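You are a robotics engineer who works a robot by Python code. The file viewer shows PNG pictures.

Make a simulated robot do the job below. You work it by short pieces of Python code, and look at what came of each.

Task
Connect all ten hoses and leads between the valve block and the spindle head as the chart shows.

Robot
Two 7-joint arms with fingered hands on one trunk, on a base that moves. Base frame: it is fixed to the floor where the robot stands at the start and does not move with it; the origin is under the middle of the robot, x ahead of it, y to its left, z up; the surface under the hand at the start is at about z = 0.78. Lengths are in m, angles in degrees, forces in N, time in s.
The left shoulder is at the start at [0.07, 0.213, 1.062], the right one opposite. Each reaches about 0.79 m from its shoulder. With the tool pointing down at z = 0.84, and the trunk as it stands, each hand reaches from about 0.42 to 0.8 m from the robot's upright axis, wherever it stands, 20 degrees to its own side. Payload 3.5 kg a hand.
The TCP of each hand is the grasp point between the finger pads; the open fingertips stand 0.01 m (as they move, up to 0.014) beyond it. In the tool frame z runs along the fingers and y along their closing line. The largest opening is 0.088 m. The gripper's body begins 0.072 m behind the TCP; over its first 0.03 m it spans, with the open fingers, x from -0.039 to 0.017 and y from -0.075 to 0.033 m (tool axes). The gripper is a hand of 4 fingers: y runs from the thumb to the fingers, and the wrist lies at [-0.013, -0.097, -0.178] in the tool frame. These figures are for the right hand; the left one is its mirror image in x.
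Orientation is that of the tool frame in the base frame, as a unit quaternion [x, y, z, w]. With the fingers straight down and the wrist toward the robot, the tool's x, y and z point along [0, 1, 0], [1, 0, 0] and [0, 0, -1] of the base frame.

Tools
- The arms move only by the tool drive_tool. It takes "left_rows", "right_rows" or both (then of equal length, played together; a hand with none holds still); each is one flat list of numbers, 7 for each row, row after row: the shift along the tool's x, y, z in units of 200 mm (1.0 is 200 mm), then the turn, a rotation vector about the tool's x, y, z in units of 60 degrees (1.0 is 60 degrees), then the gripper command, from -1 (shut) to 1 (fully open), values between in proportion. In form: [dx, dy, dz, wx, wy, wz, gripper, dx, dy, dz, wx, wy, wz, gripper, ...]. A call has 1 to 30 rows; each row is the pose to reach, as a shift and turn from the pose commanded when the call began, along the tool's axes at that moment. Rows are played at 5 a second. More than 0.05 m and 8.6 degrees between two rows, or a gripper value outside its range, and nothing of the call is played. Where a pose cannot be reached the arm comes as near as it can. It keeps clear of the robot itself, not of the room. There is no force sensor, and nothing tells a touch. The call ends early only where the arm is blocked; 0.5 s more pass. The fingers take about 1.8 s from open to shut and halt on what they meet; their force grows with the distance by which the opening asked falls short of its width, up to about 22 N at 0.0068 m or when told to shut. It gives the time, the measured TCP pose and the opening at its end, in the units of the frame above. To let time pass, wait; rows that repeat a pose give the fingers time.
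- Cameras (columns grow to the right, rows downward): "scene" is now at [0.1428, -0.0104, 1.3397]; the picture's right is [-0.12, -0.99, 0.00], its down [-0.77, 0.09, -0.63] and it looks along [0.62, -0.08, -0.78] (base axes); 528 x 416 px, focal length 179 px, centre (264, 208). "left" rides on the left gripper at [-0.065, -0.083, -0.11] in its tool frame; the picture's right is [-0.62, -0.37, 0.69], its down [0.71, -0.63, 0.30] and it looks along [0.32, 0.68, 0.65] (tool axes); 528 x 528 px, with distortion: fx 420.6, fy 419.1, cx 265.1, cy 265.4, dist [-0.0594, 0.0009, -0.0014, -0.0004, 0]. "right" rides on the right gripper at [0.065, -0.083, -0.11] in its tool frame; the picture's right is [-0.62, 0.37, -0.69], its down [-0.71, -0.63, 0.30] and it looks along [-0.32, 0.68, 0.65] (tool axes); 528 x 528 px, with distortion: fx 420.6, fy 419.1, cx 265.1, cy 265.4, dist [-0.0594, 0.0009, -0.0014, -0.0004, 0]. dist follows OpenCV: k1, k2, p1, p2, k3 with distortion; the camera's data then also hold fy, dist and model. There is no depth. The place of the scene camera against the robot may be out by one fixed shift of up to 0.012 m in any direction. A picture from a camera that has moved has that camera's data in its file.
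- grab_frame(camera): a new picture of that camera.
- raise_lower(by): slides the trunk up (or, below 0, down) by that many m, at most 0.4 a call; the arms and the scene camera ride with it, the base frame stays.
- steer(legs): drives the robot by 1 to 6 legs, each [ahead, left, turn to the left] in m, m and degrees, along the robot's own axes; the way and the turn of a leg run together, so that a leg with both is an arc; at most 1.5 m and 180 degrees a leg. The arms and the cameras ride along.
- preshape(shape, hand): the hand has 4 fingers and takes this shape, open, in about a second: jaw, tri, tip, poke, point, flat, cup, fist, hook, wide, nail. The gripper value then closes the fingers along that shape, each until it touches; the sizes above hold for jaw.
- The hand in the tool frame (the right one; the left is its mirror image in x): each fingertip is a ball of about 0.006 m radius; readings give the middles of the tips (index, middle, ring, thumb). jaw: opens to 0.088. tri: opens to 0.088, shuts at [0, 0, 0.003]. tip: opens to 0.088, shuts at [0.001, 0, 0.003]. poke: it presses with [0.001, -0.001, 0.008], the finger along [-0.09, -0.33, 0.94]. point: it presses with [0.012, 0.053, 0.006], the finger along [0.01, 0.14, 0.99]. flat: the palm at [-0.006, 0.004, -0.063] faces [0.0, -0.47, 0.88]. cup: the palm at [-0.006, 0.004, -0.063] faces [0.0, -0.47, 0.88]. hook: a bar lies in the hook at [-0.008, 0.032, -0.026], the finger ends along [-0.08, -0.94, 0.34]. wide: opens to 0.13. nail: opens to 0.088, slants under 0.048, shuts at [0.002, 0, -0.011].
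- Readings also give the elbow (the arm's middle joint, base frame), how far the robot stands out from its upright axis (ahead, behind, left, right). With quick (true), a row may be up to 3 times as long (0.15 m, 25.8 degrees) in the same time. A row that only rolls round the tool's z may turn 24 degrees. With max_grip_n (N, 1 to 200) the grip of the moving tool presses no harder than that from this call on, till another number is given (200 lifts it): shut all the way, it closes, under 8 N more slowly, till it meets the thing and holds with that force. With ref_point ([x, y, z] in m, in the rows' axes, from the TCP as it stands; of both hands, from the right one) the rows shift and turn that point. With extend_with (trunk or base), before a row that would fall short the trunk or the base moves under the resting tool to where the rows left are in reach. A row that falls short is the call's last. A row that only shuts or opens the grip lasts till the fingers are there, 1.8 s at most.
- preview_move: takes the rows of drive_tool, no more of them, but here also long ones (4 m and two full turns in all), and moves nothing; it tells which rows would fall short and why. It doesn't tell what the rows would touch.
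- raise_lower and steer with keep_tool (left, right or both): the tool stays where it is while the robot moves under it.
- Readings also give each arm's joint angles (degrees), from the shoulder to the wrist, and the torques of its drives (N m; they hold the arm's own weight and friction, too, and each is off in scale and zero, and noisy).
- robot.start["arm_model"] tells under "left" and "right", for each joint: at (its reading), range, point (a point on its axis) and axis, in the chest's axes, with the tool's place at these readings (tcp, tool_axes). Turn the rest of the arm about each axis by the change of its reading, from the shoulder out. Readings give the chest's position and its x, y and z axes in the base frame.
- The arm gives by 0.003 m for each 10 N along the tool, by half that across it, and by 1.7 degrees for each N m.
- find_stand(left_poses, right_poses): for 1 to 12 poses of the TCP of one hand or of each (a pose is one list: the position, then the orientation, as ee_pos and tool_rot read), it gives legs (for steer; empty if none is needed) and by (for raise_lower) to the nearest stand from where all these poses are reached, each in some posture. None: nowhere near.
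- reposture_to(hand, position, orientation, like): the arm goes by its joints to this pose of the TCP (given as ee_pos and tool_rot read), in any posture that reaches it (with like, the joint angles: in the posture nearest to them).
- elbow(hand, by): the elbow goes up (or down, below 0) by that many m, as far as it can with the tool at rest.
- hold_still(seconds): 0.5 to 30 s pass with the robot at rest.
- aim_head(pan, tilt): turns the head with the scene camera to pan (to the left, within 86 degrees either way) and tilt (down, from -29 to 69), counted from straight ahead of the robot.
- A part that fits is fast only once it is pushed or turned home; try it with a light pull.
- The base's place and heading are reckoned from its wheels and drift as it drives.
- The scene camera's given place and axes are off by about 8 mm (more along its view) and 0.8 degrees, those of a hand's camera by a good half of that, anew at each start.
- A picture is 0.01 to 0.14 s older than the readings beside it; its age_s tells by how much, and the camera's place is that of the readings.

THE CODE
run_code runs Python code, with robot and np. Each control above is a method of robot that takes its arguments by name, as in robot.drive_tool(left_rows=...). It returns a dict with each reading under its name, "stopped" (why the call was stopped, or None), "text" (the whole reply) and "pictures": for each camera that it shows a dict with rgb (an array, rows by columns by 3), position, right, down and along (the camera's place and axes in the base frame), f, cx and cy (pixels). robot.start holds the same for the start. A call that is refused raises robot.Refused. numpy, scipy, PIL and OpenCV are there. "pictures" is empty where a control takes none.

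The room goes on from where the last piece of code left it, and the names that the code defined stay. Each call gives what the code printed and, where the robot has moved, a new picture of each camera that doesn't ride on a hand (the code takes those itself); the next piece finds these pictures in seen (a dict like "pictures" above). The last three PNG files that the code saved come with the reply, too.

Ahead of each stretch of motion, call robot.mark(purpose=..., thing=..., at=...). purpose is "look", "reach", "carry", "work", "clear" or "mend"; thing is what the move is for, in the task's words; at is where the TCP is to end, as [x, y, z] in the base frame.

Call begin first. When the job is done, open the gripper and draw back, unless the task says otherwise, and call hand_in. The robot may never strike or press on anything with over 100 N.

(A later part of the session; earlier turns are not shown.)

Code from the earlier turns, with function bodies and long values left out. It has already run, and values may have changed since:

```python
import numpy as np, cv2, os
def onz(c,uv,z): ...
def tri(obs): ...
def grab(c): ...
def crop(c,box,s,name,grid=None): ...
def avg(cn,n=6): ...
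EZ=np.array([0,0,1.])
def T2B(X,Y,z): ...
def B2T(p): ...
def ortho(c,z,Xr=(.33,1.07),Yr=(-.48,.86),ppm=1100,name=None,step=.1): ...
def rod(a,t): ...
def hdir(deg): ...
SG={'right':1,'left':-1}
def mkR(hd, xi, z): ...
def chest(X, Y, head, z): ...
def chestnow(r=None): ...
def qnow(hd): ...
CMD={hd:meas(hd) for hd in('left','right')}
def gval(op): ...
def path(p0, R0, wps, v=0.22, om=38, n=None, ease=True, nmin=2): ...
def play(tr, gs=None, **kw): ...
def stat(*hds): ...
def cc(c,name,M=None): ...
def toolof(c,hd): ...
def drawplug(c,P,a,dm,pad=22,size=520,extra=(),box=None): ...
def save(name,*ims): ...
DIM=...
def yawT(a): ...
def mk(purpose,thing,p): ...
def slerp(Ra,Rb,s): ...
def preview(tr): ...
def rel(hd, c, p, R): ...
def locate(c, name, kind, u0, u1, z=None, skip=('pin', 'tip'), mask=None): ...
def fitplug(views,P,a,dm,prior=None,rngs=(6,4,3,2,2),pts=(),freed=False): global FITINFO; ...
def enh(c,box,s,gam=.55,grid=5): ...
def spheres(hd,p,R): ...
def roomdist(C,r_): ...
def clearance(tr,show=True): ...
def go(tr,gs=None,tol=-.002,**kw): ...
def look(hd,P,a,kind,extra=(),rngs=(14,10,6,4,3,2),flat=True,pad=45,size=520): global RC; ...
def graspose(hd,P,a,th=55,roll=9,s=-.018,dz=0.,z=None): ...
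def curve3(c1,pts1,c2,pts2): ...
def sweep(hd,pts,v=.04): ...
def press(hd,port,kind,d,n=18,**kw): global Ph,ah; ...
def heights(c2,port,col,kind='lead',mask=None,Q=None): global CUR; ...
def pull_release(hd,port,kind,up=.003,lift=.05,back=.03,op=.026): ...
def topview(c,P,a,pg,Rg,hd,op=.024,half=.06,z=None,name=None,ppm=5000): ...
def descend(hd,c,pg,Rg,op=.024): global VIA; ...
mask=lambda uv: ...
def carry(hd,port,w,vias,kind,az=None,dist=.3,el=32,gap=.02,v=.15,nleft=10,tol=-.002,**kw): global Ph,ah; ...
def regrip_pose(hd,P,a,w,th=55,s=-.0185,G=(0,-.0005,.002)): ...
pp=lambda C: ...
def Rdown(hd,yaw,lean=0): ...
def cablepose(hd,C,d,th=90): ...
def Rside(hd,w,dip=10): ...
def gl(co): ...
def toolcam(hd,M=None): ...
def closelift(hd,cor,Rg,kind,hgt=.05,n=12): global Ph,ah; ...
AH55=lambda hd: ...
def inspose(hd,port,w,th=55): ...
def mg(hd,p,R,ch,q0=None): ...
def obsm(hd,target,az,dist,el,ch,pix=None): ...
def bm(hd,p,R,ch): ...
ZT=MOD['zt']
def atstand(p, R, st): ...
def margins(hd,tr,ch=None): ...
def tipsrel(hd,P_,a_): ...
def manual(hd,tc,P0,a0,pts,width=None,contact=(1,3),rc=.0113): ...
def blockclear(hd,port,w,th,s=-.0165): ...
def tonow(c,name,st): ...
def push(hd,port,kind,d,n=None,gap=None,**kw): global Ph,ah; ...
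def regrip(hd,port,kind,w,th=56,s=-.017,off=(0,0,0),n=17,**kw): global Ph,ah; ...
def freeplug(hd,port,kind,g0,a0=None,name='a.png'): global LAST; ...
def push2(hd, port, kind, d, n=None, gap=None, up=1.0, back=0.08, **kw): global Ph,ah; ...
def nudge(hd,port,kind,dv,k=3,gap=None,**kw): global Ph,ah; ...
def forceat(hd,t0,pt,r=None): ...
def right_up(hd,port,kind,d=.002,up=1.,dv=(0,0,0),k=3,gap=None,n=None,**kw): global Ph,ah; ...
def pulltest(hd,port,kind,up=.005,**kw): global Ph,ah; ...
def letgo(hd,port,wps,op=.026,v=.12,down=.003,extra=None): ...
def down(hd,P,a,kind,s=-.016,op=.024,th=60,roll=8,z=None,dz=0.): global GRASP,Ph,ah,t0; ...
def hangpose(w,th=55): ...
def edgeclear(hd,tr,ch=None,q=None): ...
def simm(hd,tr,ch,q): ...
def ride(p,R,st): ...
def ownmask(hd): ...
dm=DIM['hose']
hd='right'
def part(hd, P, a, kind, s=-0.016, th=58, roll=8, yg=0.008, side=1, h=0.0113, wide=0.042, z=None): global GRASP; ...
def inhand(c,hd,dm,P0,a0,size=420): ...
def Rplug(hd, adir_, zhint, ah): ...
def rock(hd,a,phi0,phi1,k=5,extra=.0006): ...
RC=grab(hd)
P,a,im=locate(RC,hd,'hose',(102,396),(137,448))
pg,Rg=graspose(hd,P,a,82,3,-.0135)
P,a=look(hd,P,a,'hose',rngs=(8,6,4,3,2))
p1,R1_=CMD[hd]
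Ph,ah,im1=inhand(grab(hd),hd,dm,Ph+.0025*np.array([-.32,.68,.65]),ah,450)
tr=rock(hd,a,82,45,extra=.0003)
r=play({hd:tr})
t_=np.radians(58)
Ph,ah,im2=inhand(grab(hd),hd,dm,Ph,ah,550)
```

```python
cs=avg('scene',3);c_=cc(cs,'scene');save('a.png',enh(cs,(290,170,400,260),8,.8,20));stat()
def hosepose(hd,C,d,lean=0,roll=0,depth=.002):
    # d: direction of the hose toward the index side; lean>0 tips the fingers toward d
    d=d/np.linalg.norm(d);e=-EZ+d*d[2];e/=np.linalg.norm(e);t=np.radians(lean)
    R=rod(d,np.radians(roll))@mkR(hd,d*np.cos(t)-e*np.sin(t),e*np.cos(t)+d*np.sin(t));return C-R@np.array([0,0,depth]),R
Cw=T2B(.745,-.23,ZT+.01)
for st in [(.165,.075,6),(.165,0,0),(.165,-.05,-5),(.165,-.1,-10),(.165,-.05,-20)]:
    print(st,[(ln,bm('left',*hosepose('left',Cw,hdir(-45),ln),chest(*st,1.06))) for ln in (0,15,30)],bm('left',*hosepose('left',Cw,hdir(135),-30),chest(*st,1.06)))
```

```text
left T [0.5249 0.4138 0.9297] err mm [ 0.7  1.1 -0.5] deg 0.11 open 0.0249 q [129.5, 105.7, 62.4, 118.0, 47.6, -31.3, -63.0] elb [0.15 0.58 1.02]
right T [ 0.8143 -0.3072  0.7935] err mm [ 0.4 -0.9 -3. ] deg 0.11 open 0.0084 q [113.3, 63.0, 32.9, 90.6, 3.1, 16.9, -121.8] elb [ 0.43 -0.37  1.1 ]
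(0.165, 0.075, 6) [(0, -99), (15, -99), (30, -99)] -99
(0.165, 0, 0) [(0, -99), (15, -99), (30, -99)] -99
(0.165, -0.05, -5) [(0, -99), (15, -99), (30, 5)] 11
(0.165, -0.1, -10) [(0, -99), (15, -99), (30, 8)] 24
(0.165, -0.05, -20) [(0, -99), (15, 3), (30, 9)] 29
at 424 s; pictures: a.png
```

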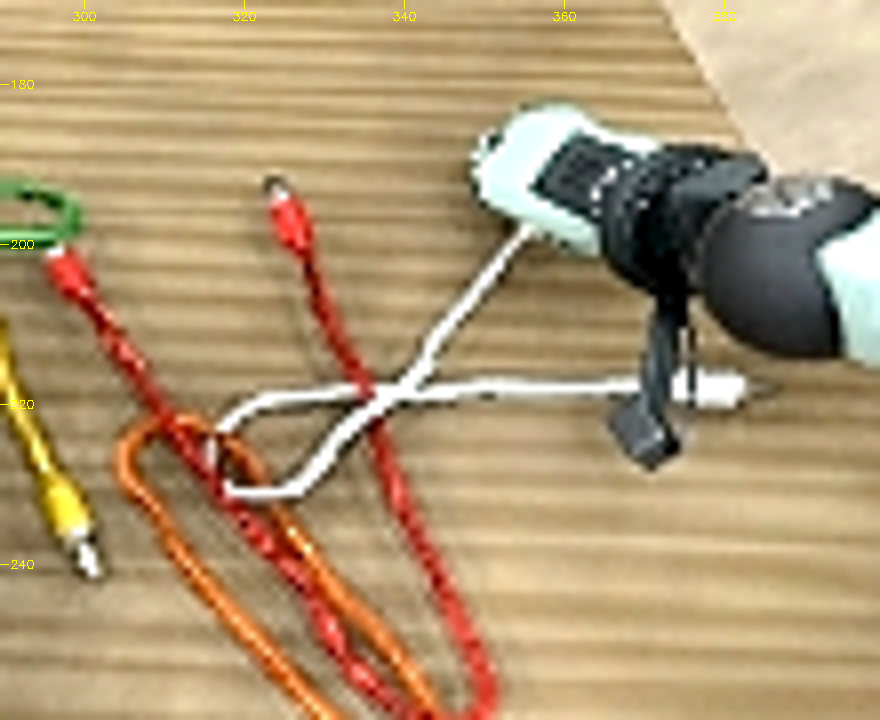

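```python
Ed=[B2T(onz(c_,u,ZT)) for u in [(372,170),(380,182),(394,203)]];print(np.round(Ed,3));cs=avg('scene',3);save('a.png',enh(cs,(370,160,470,300),6,.8,20));ortho(cc(cs,'scene'),ZT,(.5,.85),(-.52,-.3),3000,'b.png',.02)
```

```text
[[ 0.992 -0.441  0.781]
 [ 0.908 -0.445  0.781]
 [ 0.784 -0.451  0.781]]
at 424 s; pictures: a.png, b.png
```

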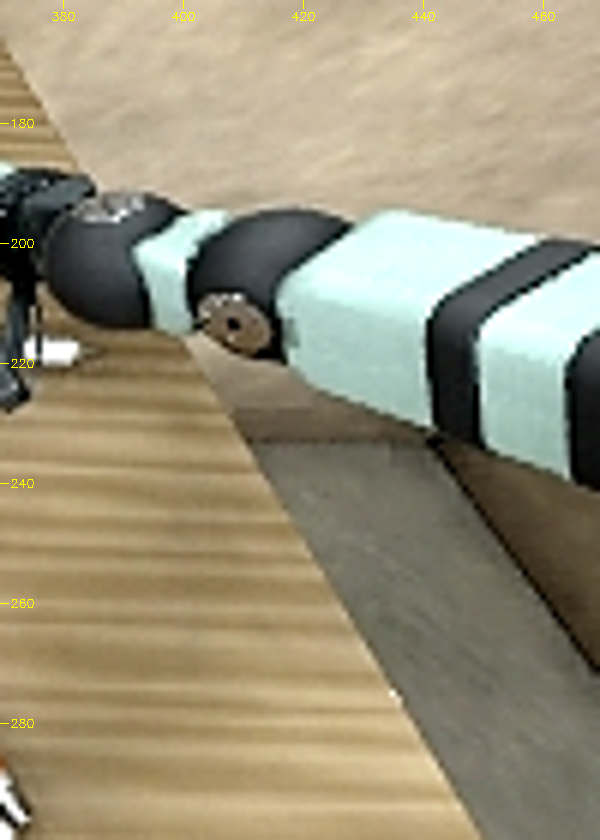

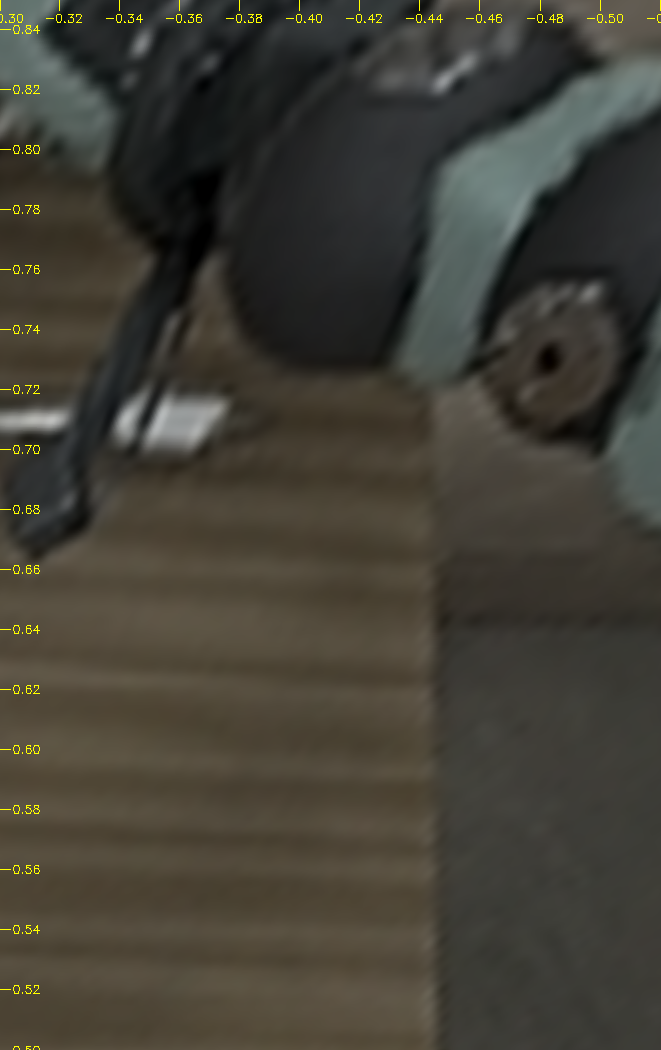

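```python
p0,R0_=CMD[hd];g_=Ph-.0145*ah
def heldpose(G,u,pitch=0,roll=3,hd='right',s=-.0145):
    ad=hdir(u)*np.cos(np.radians(pitch))+EZ*np.sin(np.radians(pitch));R=rod(ad,np.radians(roll)*SG[hd])@Rplug(hd,ad,-EZ,ah);return G-R@(Ph+s*ah),R
W=[heldpose(T2B(.785,-.335,ZT+.028),-56,4),heldpose(T2B(.72,-.39,ZT+.032),-75,4),heldpose(T2B(.645,-.445,ZT+.022),-92,2),heldpose(T2B(.63,-.473,ZT+.0045),-95,-3)]
tr=path(p0,R0_,W,v=.12);print(margins(hd,tr));mk('carry','white hose, plug to the table edge for a deep grip',tr[-1][0])
if preview({hd:tr}): r=play({hd:tr})
print(r['right_opening']);c=grab(hd);Ph,ah,im2=inhand(c,hd,dm,Ph,ah,528);tipsrel(hd,Ph,ah);save('a.png',c['rgb'],im2)
```

```text
[50, 44, 39, 35, 31, 29, 31, 33, 31, 30, 31, 34, 35]
0.0084
axis at grip [ 3.7 -0.5  2.4] theta 53.7 [24]
index s -20.1 e 2.3 y 8.8 r 9.2
middle s -8.1 e -7.0 y 9.0 r 11.3
thumb s -15.1 e -3.8 y -8.8 r 9.6
at 427 s; pictures: scene, a.png
```

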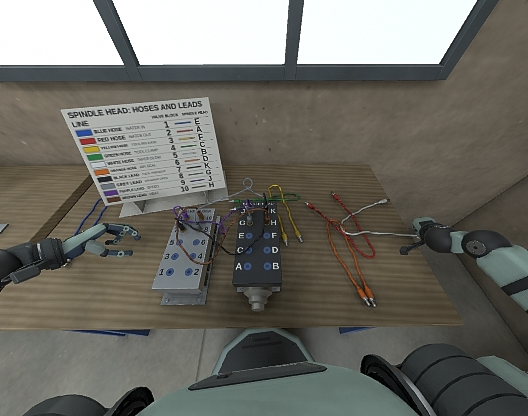

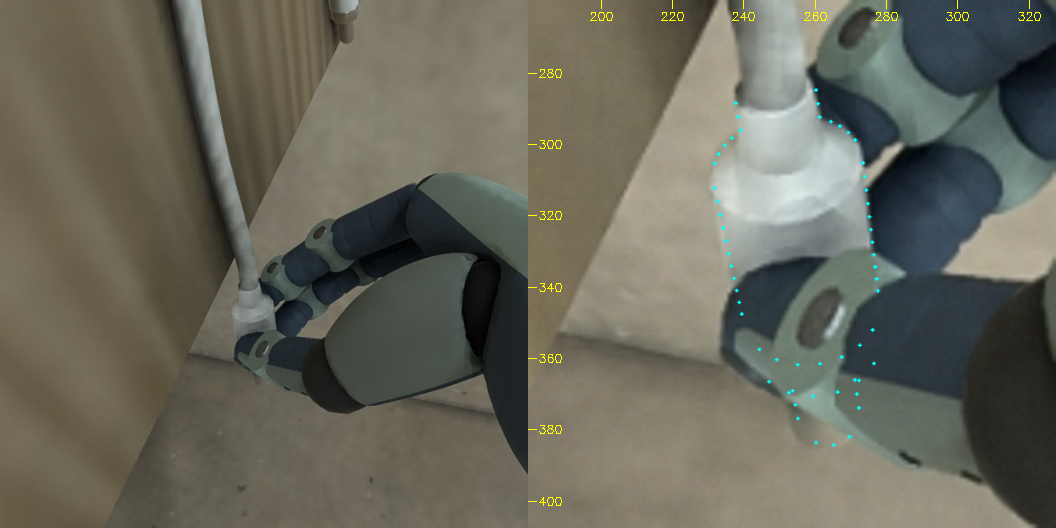

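```python
p0,R0_=CMD[hd];pt,Rt=toolof(c,hd);P,a=pt+Rt@Ph,Rt@ah;p1=p0-[0,0,.006];mk('reach','white hose, deep grip',p1)
r=play({hd:[(p0,R0_),(p0,R0_),(p0-[0,0,.003],R0_),(p1,R0_)]},{hd:[gval(.026)]})
def between(hd,kind,P,a,rngs=(12,8,5,3,2),extra=(),size=528):
    # plug between the open fingers, by the hand's own camera
    global Ph,ah,RC
    RC=grab(hd);c1=cc(RC,hd);pt,Rt=toolof(RC,hd)
    P2,a2=fitplug([(c1,ownmask(hd),['pin','tip'])]+list(extra),P,a,DIM[kind],lambda P_,a_:np.r_[(P_-P)/.004,(a_-a)/.1],rngs=rngs)
    Ph,ah=Rt.T@(P2-pt),Rt.T@a2;print('moved',(B2T(P2-P)*1e3).round(1),'theta',round(np.degrees(np.arctan2(-ah[0]*SG[hd],ah[2])),1),'ay',ah[1].round(2),FITINFO);tipsrel(hd,Ph,ah)
    save('a.png',RC['rgb'],drawplug(c1,P2,a2,DIM[kind],25,size));return P2,a2
P,a=between(hd,'hose',P-[0,0,.002],a)
```

```text
moved [-3.2  8.  -4.1] theta 43.6 ay 0.0 [29]
index s -11.9 e 3.3 y 22.1 r 22.3
middle s -1.6 e -7.5 y 23.2 r 24.4
thumb s -6.5 e -1.2 y -16.2 r 16.3
at 429 s; pictures: scene, a.png
```

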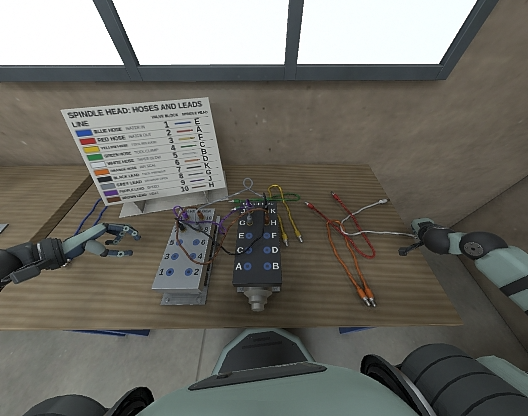

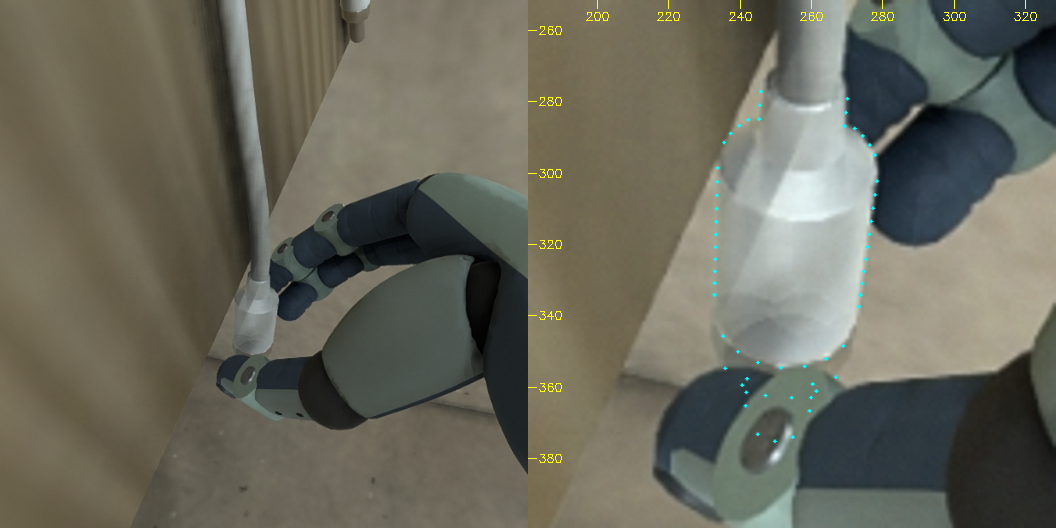

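```python
def airpose(hd,P,a,zhint,th=54,s=-.0165,gz=.0022):
    t=np.radians(th);a_h=np.array([-np.sin(t)*SG[hd],0,np.cos(t)]);R=Rplug(hd,a,zhint,a_h);G=np.array([0,-.0003,gz]);return P+s*a-R@G,R
def debias(hd,c,P,d=.0022):
    v=P-cc(c,hd)['position'];return P+v/np.linalg.norm(v)*d
P=debias(hd,RC,P);pg,Rg=airpose(hd,P,a,CMD[hd][1][:,2]);p1,R1_=rel(hd,RC,pg,Rg);print(B2T(p1-CMD[hd][0])*1e3,B2T(P))
r=play({hd:path(*CMD[hd],[(p1,R1_)],n=3)});P,a=between(hd,'hose',P,a,rngs=(6,4,3,2))
```

```text
[-1.0612  7.6256 -1.0966] [ 0.6279 -0.482   0.7754]
moved [0.7 5.1 3. ] theta 54.2 ay 0.01 [28]
index s -16.3 e 6.7 y 21.0 r 22.0
middle s -4.2 e -2.0 y 22.0 r 22.1
thumb s -10.6 e 3.3 y -17.4 r 17.7
at 430 s; pictures: scene, a.png
```

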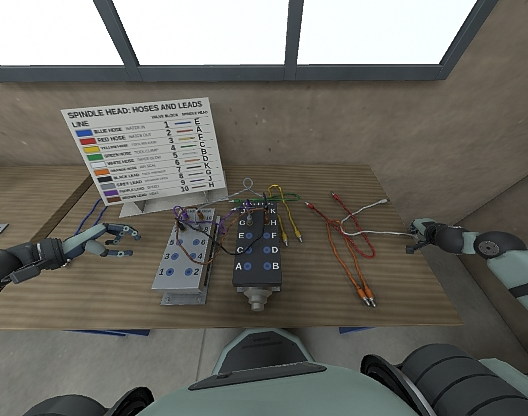

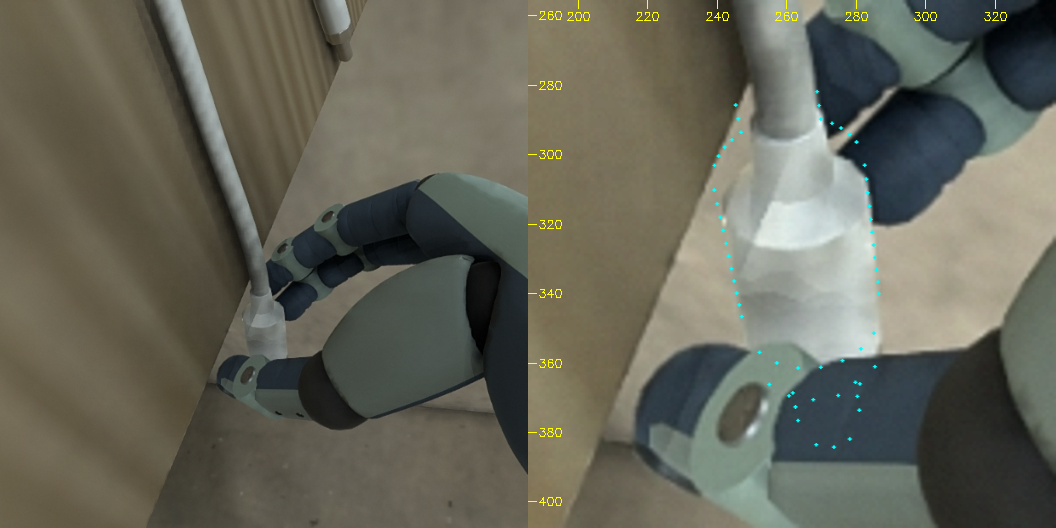

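```python
cs=avg('scene',8);ortho(cc(cs,'scene'),ZT+.005,(.38,.92),(-.50,.04),1800,'a.png',.05)
```

```text
at 430 s; pictures: a.png
```

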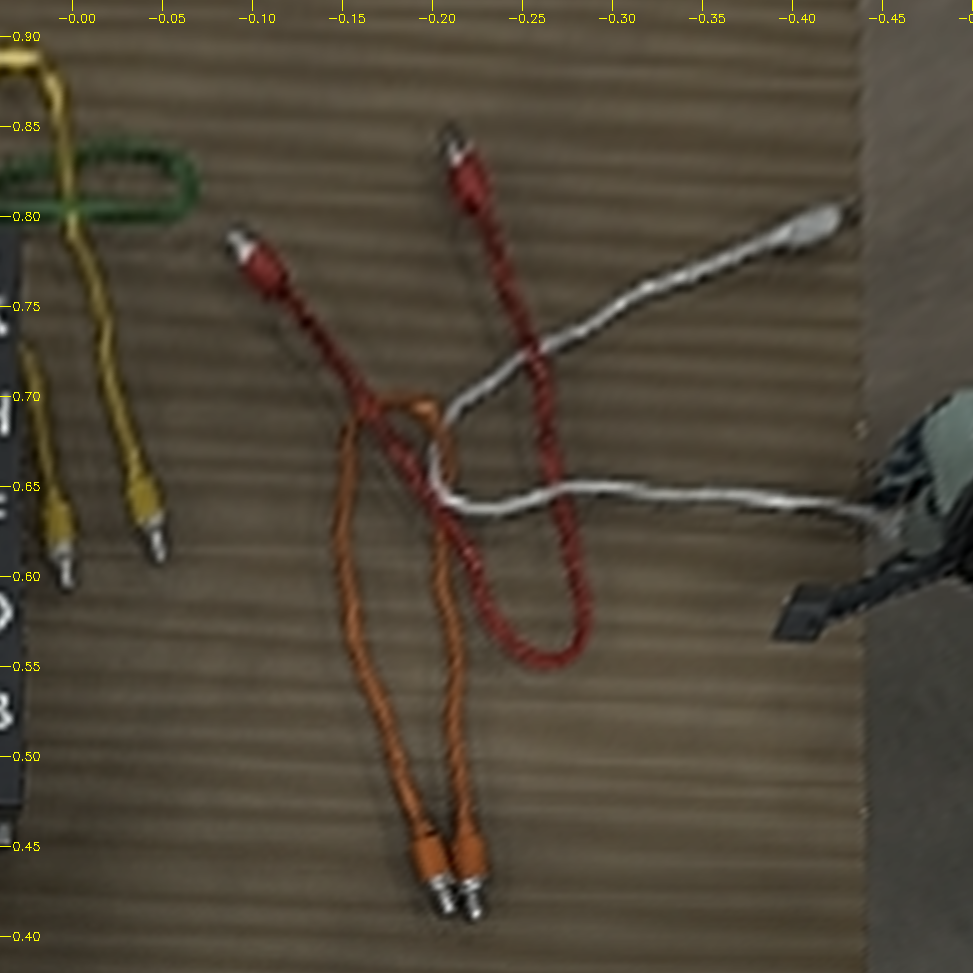

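```python
t_=np.radians(52);ah=np.array([-np.sin(t_),0,np.cos(t_)]);Ph=np.array([0,0,.002])+.0165*ah
def pdir(u,pitch): return hdir(u)*np.cos(np.radians(pitch))+EZ*np.sin(np.radians(pitch))
p0,R0_=CMD[hd]
for top,pit,zh in [((.62,-.2,1.26),45,hdir(5)),((.62,-.2,1.26),35,hdir(15)),((.64,-.18,1.26),50,hdir(0)+EZ*.1)]:
    W=[(T2B(.63,-.455,.83),Rplug(hd,pdir(-95,5),-EZ+hdir(0)*.3,ah)),(T2B(.625,-.40,.93),Rplug(hd,pdir(-95,20),-EZ+hdir(0)*1.2,ah)),(T2B(.62,-.30,1.06),Rplug(hd,pdir(-90,pit*.8),zh-EZ*.25,ah)),(T2B(*top),Rplug(hd,pdir(-90,pit),zh,ah))]
    tr=path(p0,R0_,W,v=.2,om=42);print(margins(hd,tr))
```

```text
[37, 33, 28, 24, 22, 7, -99, -99, -99, -99, -99, -99, -99, -99, -99, -99, -99, -99, -99, -99]
[37, 33, 28, 24, 22, 8, -99, -99, -99, -99, -99, -99, -99, -99, -99, -99, -99, -99, -99, -99]
[37, 33, 28, 24, 22, 8, -99, -99, -99, -99, -99, -99, -99, -99, -99, -99, -99, -99, -99, -99, -99]
at 430 s; pictures: none, as the robot has not moved
```

```python
print(np.degrees(qnow(hd)).round());ch_=chestnow()
for pos in [(.625,-.40,.93),(.62,-.30,1.06),(.62,-.2,1.25),(.70,-.2,1.25)]:
    o=[]
    for u in (-90,-60,-30):
        for pit in (0,20,40):
            ad=pdir(u,pit);b_=(-99,None)
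            for rl in (0,30,60,90,110):
                R=rod(ad,np.radians(rl))@Rplug(hd,ad,-EZ,ah);m_=mg(hd,T2B(*pos),R,ch_)
                if m_>b_[0]:b_=(m_,rl)
            o.append((u,pit)+b_)
    print(pos,o)
```

```text
[ 134.  105.   42.  104.   46.   38. -100.]
(0.625, -0.4, 0.93) [(-90, 0, 9, 30), (-90, 20, 15, 0), (-90, 40, 14, 0), (-60, 0, 27, 60), (-60, 20, 24, 60), (-60, 40, 16, 60), (-30, 0, 35, 60), (-30, 20, 33, 30), (-30, 40, 20, 30)]
(0.62, -0.3, 1.06) [(-90, 0, -99, None), (-90, 20, -99, None), (-90, 40, 3, 110), (-60, 0, 10, 110), (-60, 20, 18, 90), (-60, 40, 20, 90), (-30, 0, 24, 90), (-30, 20, 25, 90), (-30, 40, 32, 60)]
(0.62, -0.2, 1.25) [(-90, 0, -99, None), (-90, 20, -99, None), (-90, 40, -99, None), (-60, 0, 4, 60), (-60, 20, 3, 110), (-60, 40, 7, 90), (-30, 0, 17, 60), (-30, 20, 20, 30), (-30, 40, 25, 90)]
(0.7, -0.2, 1.25) [(-90, 0, 6, 90), (-90, 20, 7, 90), (-90, 40, 13, 60), (-60, 0, 17, 60), (-60, 20, 17, 90), (-60, 40, 21, 90), (-30, 0, 30, 60), (-30, 20, 31, 30), (-30, 40, 30, 60)]
at 430 s; pictures: none, as the robot has not moved
```

```python
def Rfollow(hd,u,pit,rl,ah):
    ad=pdir(u,pit);return rod(ad,np.radians(rl)*SG[hd])@Rplug(hd,ad,-EZ,ah)
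W=[(T2B(.632,-.455,.83),Rfollow(hd,-90,3,12,ah)),(T2B(.65,-.40,.93),Rfollow(hd,-70,20,48,ah)),(T2B(.68,-.30,1.07),Rfollow(hd,-50,35,75,ah)),(T2B(.69,-.18,1.28),Rfollow(hd,-40,42,78,ah))]
tr=path(p0,R0_,W,v=.2,om=42);m_=margins(hd,tr);print(m_)
if min(m_)>5 and preview({hd:tr}):
    r=play({hd:[(p0,R0_)]},{hd:[-1]},max_grip_n=13);print(r['right_opening'],r['right_fingertips'])
    Ph,ah,im1=inhand(grab(hd),hd,dm,Ph,ah,400);tipsrel(hd,Ph,ah);im2=im1
    if r['right_opening']>.007:
        mk('carry','white hose, drawn out of the tangle',tr[-1][0]);r=play({hd:tr});print(r['right_opening'],r['right_fingertips'])
        Ph,ah,im2=inhand(grab(hd),hd,dm,Ph,ah,400);tipsrel(hd,Ph,ah)
    save('a.png',im1,im2)
```

```text
[37, 33, 28, 24, 22, 21, 22, 21, 18, 19, 20, 22, 24, 22, 22, 26, 28, 27, 26, 27, 28, 28]
0.0084 [[0.0065, 0.0093, 0.0027], [-0.0064, 0.0097, 0.0026], [-0.0208, -0.0059, -0.0496], [0.0, -0.0097, 0.0018]]
axis at grip [-0.5 -0.1  0.2] theta 50.6 [22]
index s -21.7 e 6.4 y 9.5 r 11.4
middle s -11.8 e -1.9 y 9.8 r 10.0
thumb s -17.4 e 1.6 y -9.6 r 9.7
0.0076 [[0.0066, 0.0083, 0.0027], [-0.0056, 0.0113, 0.0035], [-0.0212, -0.0039, -0.0549], [0.0012, -0.0102, 0.0024]]
axis at grip [-0.6 -0.3  0.2] theta 41.0 [22]
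index s -20.7 e 7.1 y 8.7 r 11.2
middle s -12.0 e -1.6 y 11.5 r 11.6
thumb s -17.7 e 2.8 y -9.9 r 10.3
at 438 s; pictures: scene, a.png
```

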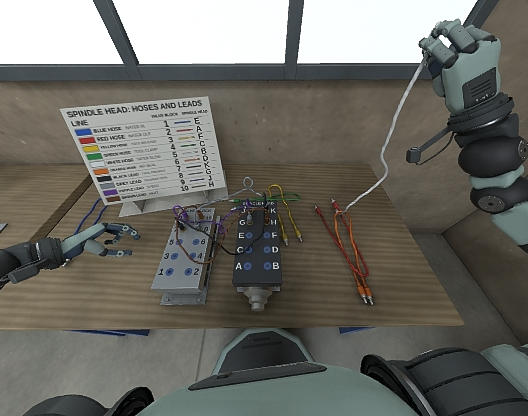

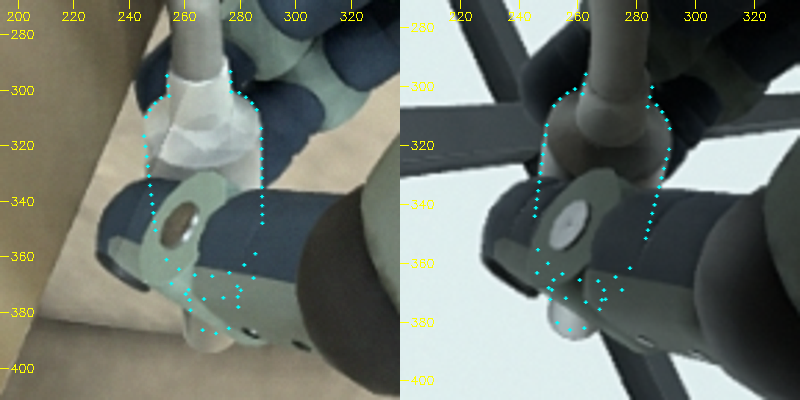

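```python
cs=seen['scene'];save('a.png',enh(cs,(295,150,405,260),8,.8,20))
```

```text
at 438 s; pictures: a.png
```

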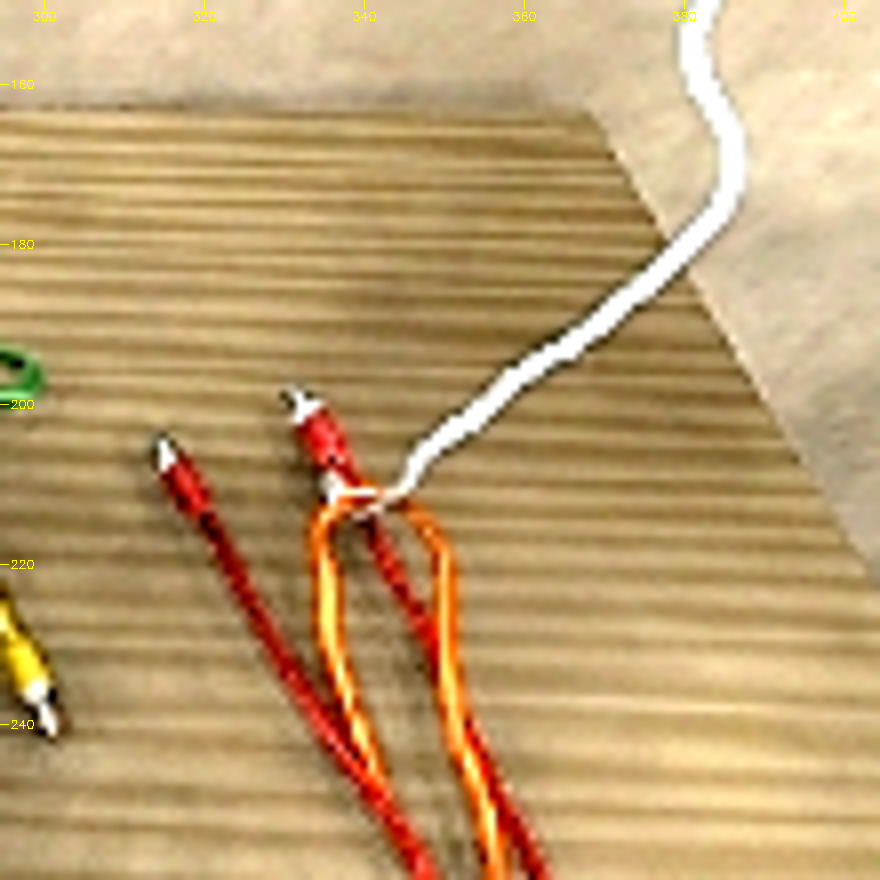

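```python
p0,R0_=CMD[hd];R1_=rod(pdir(-40,42),np.radians(-12))@R0_
tr=path(p0,R0_,[(T2B(.64,-.17,1.33),slerp(R0_,R1_,.5)),(T2B(.625,-.155,1.39),R1_)],v=.15);m_=margins(hd,tr);print(m_)
mk('carry','white hose, drawn out of the tangle',tr[-1][0]);r=go({hd:tr});print(r['right_opening'],r['right_fingertips'])
cs=r['pictures']['scene'] if 'scene' in r['pictures'] else grab('scene');save('a.png',enh(cs,(295,100,450,280),5,.8,20))
```

```text
[27, 23, 20, 20, 21, 23, 24]
rows 7 near: {}
0.0064 [[0.007, 0.0058, 0.003], [-0.0072, 0.0112, 0.0034], [-0.0212, -0.0039, -0.0549], [-0.0003, -0.0089, 0.0025]]
at 442 s; pictures: scene, a.png
```

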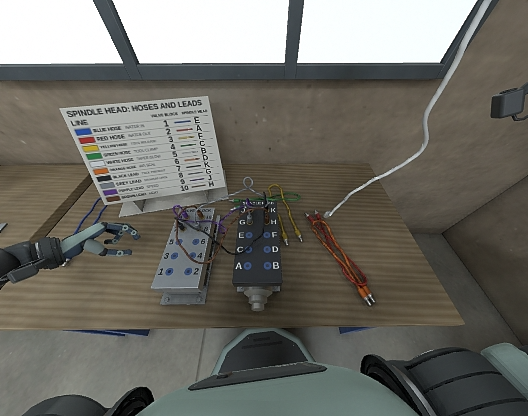

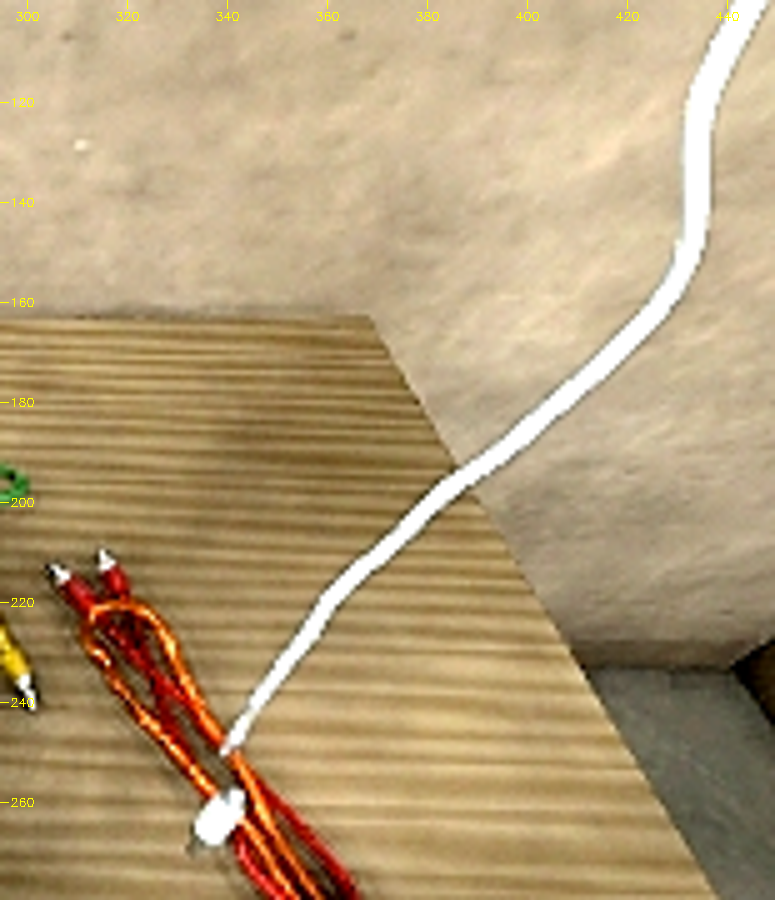

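```python
cs=grab('scene');c=grab('right');save('a.png',enh(cs,(295,150,400,300),6,.8,20));Ph,ah,im2=inhand(c,hd,dm,Ph,ah,400);tipsrel(hd,Ph,ah);save('b.png',im2,c['rgb'])
ch_=chestnow()
for w in (-30,-45,-60,-75):
    print(w,[(Y,bm('left',*regrip_pose('left',T2B(.6,Y,.86),-EZ,w,th=54,s=-.0165)[:2],ch_)) for Y in (-.14,-.08)])
```

```text
axis at grip [-5.9 -0.2 -3.4] theta 67.1 [11]
index s -27.4 e 10.9 y 6.0 r 12.4
middle s -14.1 e 5.7 y 11.4 r 12.8
thumb s -20.9 e 7.6 y -8.7 r 11.5
-30 [(-0.14, -99), (-0.08, -99)]
-45 [(-0.14, 3), (-0.08, -99)]
-60 [(-0.14, 10), (-0.08, -99)]
-75 [(-0.14, 13), (-0.08, 22)]
at 446 s; pictures: a.png, b.png
```

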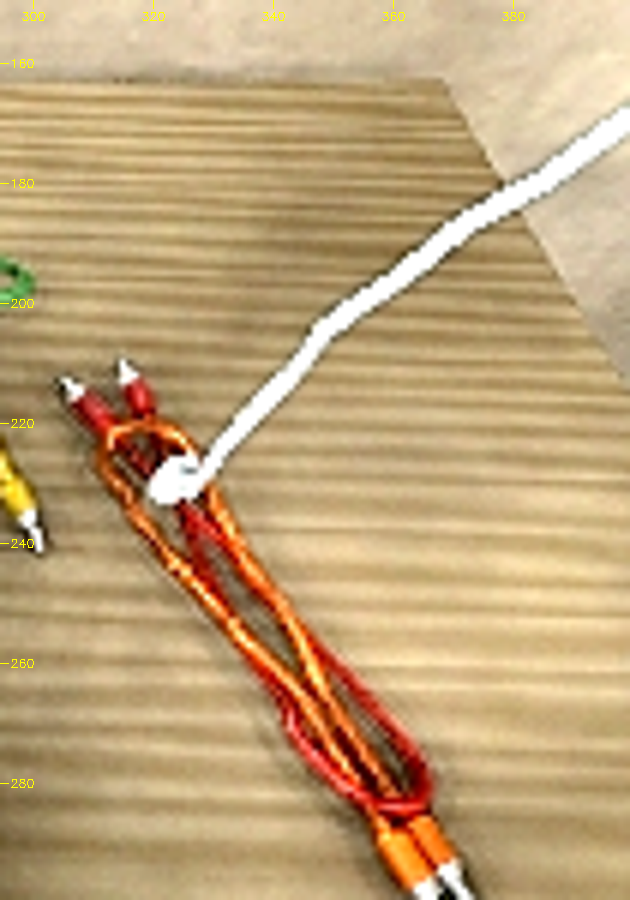

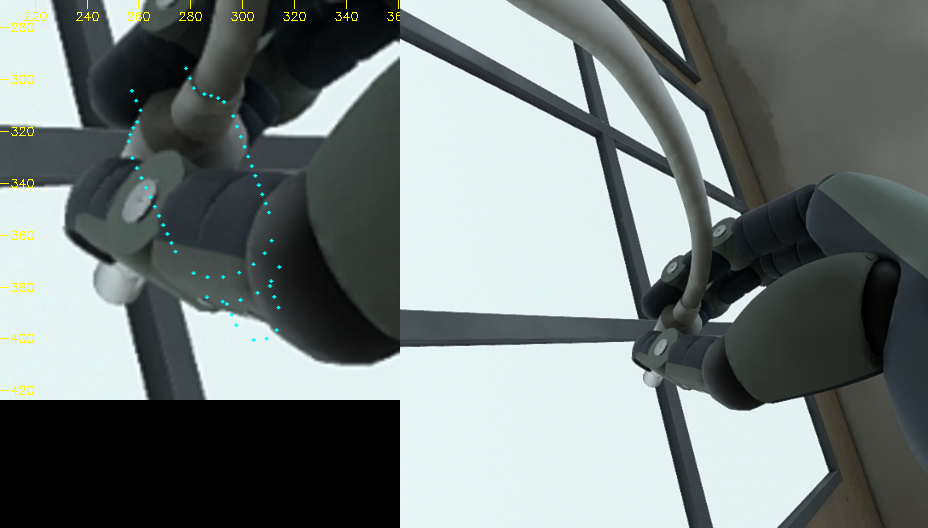

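```python
tc=toolcam(hd);tc['rgb']=c['rgb'];t_=np.radians(30);a0=np.array([-np.sin(t_),0,np.cos(t_)])
PhR,ahR=manual(hd,tc,np.array([0,0,0])+.0165*a0,a0,[(-.0375,np.array([283,309])),(-.0275,np.array([278,321])),(.013,np.array([252,377]))],(-.0275,43),contact=(1,3));print(PhR*1e3,ahR);tipsrel(hd,PhR,ahR)
c_=cc(cs,'scene');Xt=onz(c_,(323,229),.875);print(B2T(Xt))
pg,Rg=regrip_pose('left',Xt-[0,0,.012],-EZ,-75,th=54,s=-.0165)[:2];pre=pg-hdir(-75)*.075+[0,0,.045]
pl,Rl=CMD['left'];tr=path(pl,Rl,[(T2B(.52,.36,1.03),slerp(Rl,Rg,.3)),(T2B(.54,.15,1.06),slerp(Rl,Rg,.8)),(pre,Rg)],v=.24);print(margins('left',tr),B2T(pre));clearance({'left':tr});print(preview({'left':tr}))
```

```text
res [ 1.7 -2.9 -2.   3.6  0.5 -0.8 -2.2 -1.  -1.8]
[-14.6832   0.5237  17.8128] [-0.5572 -0.0095  0.8303]
index s -24.4 e 9.8 y 5.0 r 11.0
middle s -16.2 e -1.8 y 10.5 r 10.7
thumb s -20.6 e 3.4 y -9.6 r 10.2
[ 0.6014 -0.0991  0.875 ]
[25, 21, 17, 12, 7, 1, -99, -99, -99, -99, 2, 6, 11, 16, 18] [ 0.5821 -0.0249  0.9257]
rows 15 near: {'l-spindle': (29, 14), 'l-plugs': (18, 13)}
left hand would fall short: row 7, 8, 9, 10, 11, 12, 13, 14, 15 (row 7: joint 4 at its end (1 is at the shoulder); short by 0.036 m and 2.0 degrees; another posture of the arm reaches the last pose; with extend_with the robot looks for a place from which the rows are in reach)
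left fingertips at the last pose, as now bent (base frame): [[0.568, -0.206, 0.928], [0.569, -0.197, 0.918], [0.546, -0.148, 0.935], [0.53, -0.2, 0.923]]
False
at 450 s; pictures: scene
```

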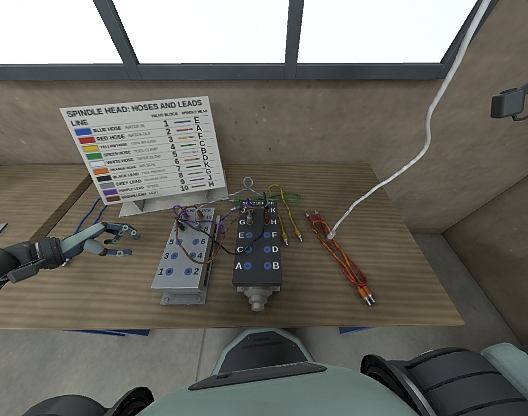

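```python
Rw=regrip_pose('left',Xt,-EZ,-88,th=60,s=-.0165)[1];best_=None
for v1,v2 in [((.60,.36,1.05),(.65,.13,1.08)),((.62,.36,1.06),(.67,.10,1.08))]:
    tr=path(pl,Rl,[(T2B(*v1),slerp(Rl,Rw,.6)),(T2B(*v2),Rw),(T2B(.60,-.01,1.02),slerp(Rw,Rg,.6)),(pre,Rg)],v=.25);m_=margins('left',tr);print(m_)
    if min(m_)>=3 and best_ is None: best_=tr
if best_:
    mk('reach','white hose, its hanging plug',pg);r=go({'left':best_},{'left':[gval(.034)]})
    c1=grab('left');c2=grab('left');save('a.png',c1['rgb'],c2['rgb']);print(r['right_opening'],r['right_fingertips'])
```

```text
[27, 29, 31, 33, 32, 29, 27, 26, 25, 26, 26, 24, 22, 20, 18, 17, 17, 18]
[27, 30, 34, 37, 38, 35, 33, 31, 30, 30, 30, 31, 29, 24, 20, 18, 17, 17, 18]
rows 18 near: {'l-spindle': (29, 17), 'l-plugs': (18, 17)}
0.0076 [[0.007, 0.0058, 0.003], [-0.007, 0.0112, 0.0037], [-0.0212, -0.0039, -0.0549], [-0.0027, -0.0089, 0.0025]]
at 457 s; pictures: scene, a.png
```

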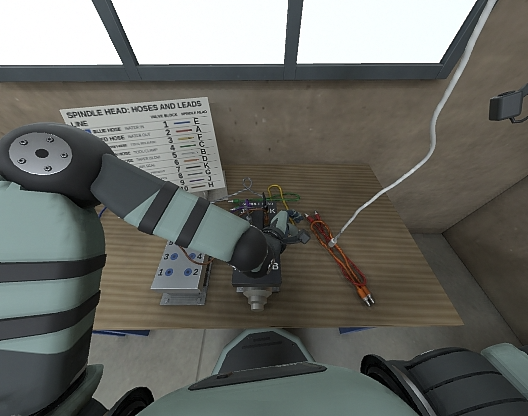

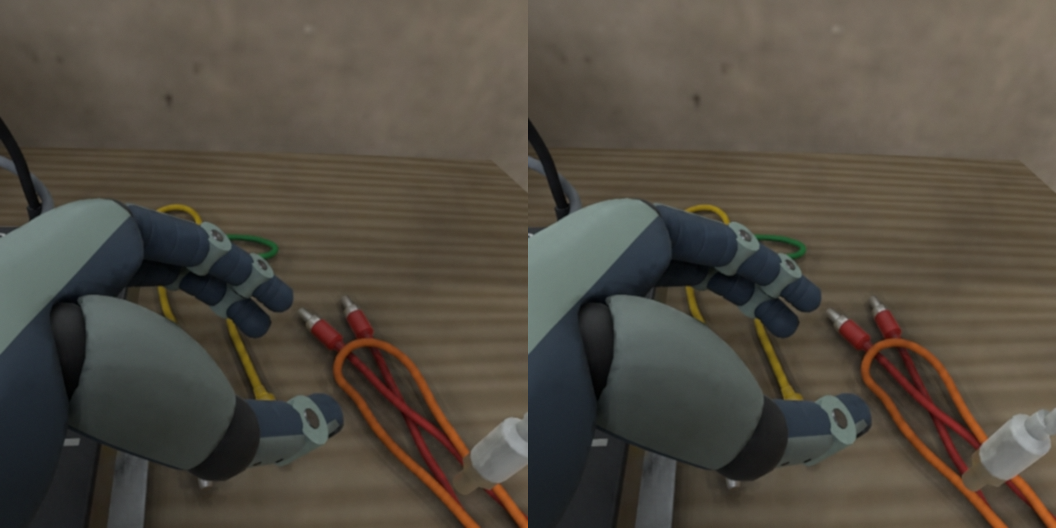

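```python
def whiteblob(c,box):
    im=c['rgb'][box[1]:box[3],box[0]:box[2]].astype(float);m=(im.min(2)>115)&(np.ptp(im,axis=2)<22);ys,xs=np.nonzero(m);return (round(xs.mean()+box[0],1),round(ys.mean()+box[1],1),len(xs)) if len(xs) else None
for i in range(10):
    c1=grab('left');print(whiteblob(c1,(400,380,528,528)),end=' ')
cs=grab('scene');save('a.png',crop(c1,(328,328,528,528),3,None,25),enh(cs,(310,205,370,265),10,.8,10))
```

```text
(np.float64(503.8), np.float64(447.9), 1380) (np.float64(504.1), np.float64(446.2), 1163) (np.float64(498.7), np.float64(454.9), 2824) (np.float64(499.9), np.float64(453.7), 2571) (np.float64(500.7), np.float64(453.1), 2411) (np.float64(504.1), np.float64(447.7), 1344) (np.float64(503.4), np.float64(449.8), 1629) (np.float64(503.4), np.float64(449.3), 1560) (np.float64(499.9), np.float64(453.7), 2553) (np.float64(501.1), np.float64(452.7), 2322)
at 458 s; pictures: a.png
```

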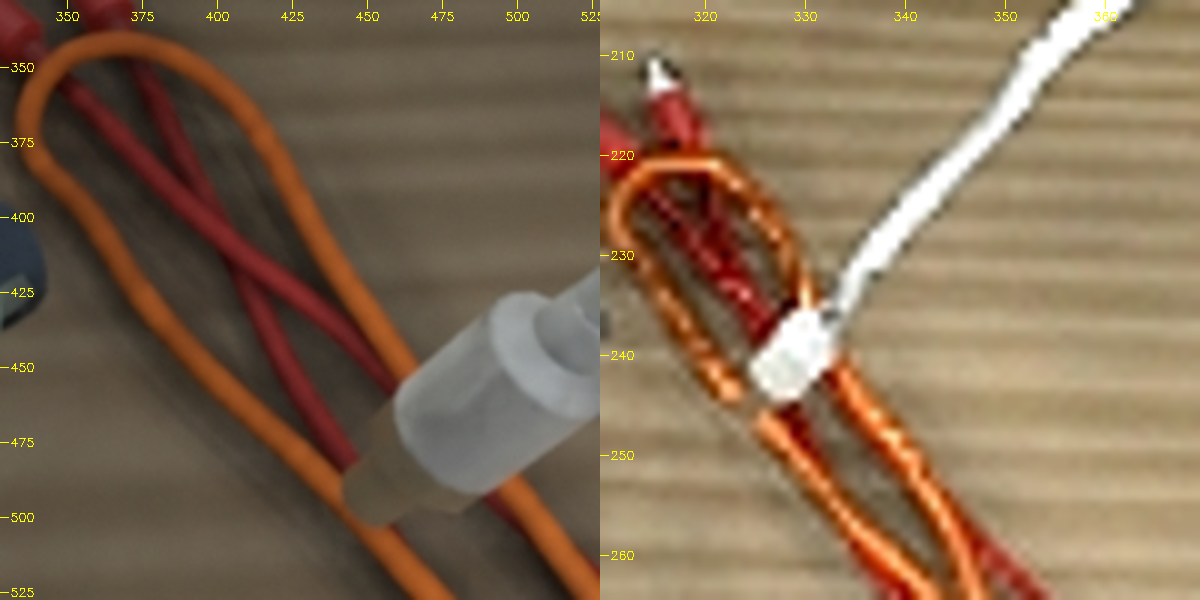

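```python
cl=cc(c1,'left');c_=cc(cs,'scene');Xr,e1=tri([(cl,(510,445)),(c_,(330,238.5))]);Xf,e2=tri([(cl,(478,473)),(c_,(327,242.5))]);print(B2T(Xr),B2T(Xf),e1,e2)
PL,aL=fitplug([(cl,None,['pin','tip'])],(Xr+Xf)/2-EZ*.0165,-EZ,dm,lambda P,a:np.r_[(P-.0165*a-(Xr+Xf)/2)/.005,(a+EZ)/.2],rngs=(10,7,5,3,2));print(B2T(PL),B2T(aL),FITINFO)
save('a.png',drawplug(cl,PL,aL,dm,25,450))
for w in (-75,-85,-95):
    pg,Rg=airpose('left',PL,aL,hdir(w),th=58,gz=.0025);print(w,bm('left',pg,Rg,chestnow()),{k:round(v*1e3) for k,v in roomdist(*spheres('left',pg,Rg)).items() if v<.05})
```

```text
[ 0.5504 -0.0996  0.9118] [ 0.55   -0.0974  0.8903] [np.float64(0.00010623111213879466), np.float64(0.00010623111213870039)] [np.float64(8.86482348232778e-05), np.float64(8.864823482315029e-05)]
[ 0.5497 -0.096   0.8935] [ 0.1307 -0.143  -0.981 ] [34]
-75 21 {'spindle': 19}
-85 20 {'spindle': 12}
-95 22 {'spindle': 9}
at 458 s; pictures: a.png
```

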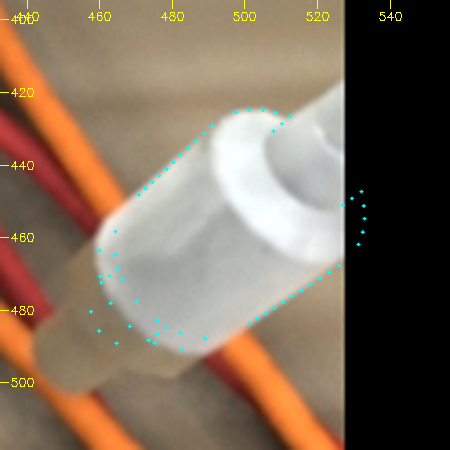

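```python
hd='left';aL=(Xf-Xr)/np.linalg.norm(Xf-Xr);aL=(aL-EZ)/np.linalg.norm(aL-EZ);PL=Xf+aL*.006
pg,Rg=airpose(hd,PL,aL,hdir(-78),th=56,gz=.0025);pre=pg-hdir(-78)*.03+[0,0,.004]
r=go({hd:path(*CMD[hd],[(pre,Rg)],v=.1)},{hd:[gval(.03)]});print(r['right_opening'])
FRS=[grab(hd) for i in range(6)];print([whiteblob(c,(290,270,480,440)) for c in FRS]);save('a.png',crop(FRS[-1],(230,230,480,480),2.5,None,25))
```

```text
rows 5 near: {'l-spindle': (27, 1), 'l-plugs': (23, 0)}
0.0072
[(np.float64(389.4), np.float64(310.3), 1482), (np.float64(387.7), np.float64(314.2), 1931), (np.float64(389.6), np.float64(309.7), 1272), (np.float64(386.5), np.float64(316.4), 2129), (np.float64(382.6), np.float64(325.2), 3022), (np.float64(388.6), np.float64(312.3), 1753)]
at 459 s; pictures: scene, a.png
```

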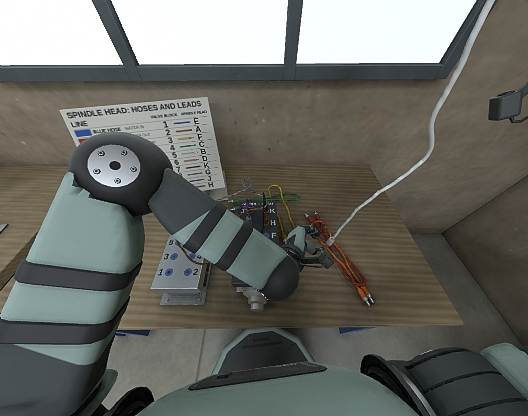

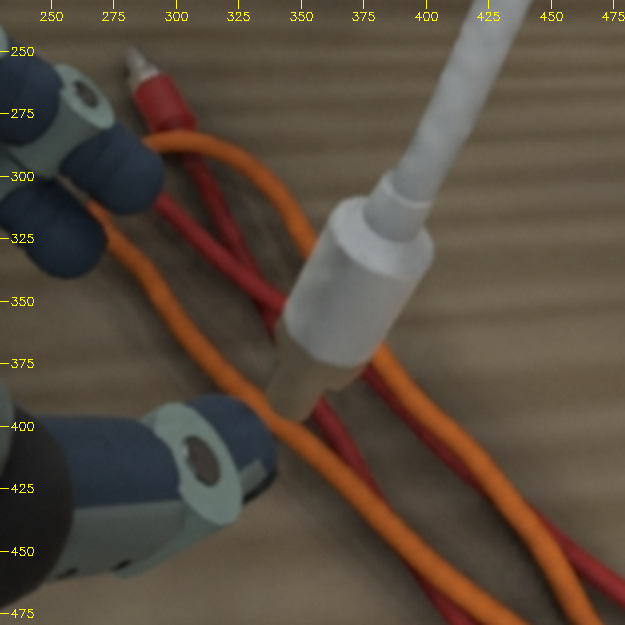

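```python
import inspect
stat()
print(PL,aL,B2T(PL),B2T(aL))
LC=grab('left');SC=grab('scene');RCm=grab('right')
save('a.png',LC['rgb'],drawplug(cc(LC,'left'),PL,aL,dm,40,528))
save('b.png',SC['rgb'])
save('c.png',RCm['rgb'])
print(DIM, len(FRS))
```

```text
left T [ 0.5453 -0.0661  0.9054] err mm [ 1.6  0.6 -0.9] deg 0.14 open 0.0296 q [122.6, -11.7, 69.8, 125.5, 57.0, 49.7, 73.1] elb [0.46 0.23 1.21]
right T [ 0.6265 -0.1557  1.3878] err mm [ 1.5 -0.7 -2.2] deg 0.29 open 0.0072 q [155.9, 83.9, 76.9, 120.3, 13.1, 8.4, -119.2] elb [ 0.32 -0.42  1.11]
[ 0.4958 -0.2571  0.8843] [ 0.0073  0.0513 -0.9987] [ 0.55   -0.0971  0.8843] [-0.0084  0.0511 -0.9987]
{'lead': array([0.01  , 0.0023, 0.006 , 0.021 , 0.0072, 0.003 , 0.0066, 0.0036]), 'hose': array([0.0155, 0.0035, 0.006 , 0.0215, 0.0072, 0.003 , 0.007 , 0.0037])} 6
at 459 s; pictures: a.png, b.png, c.png
```

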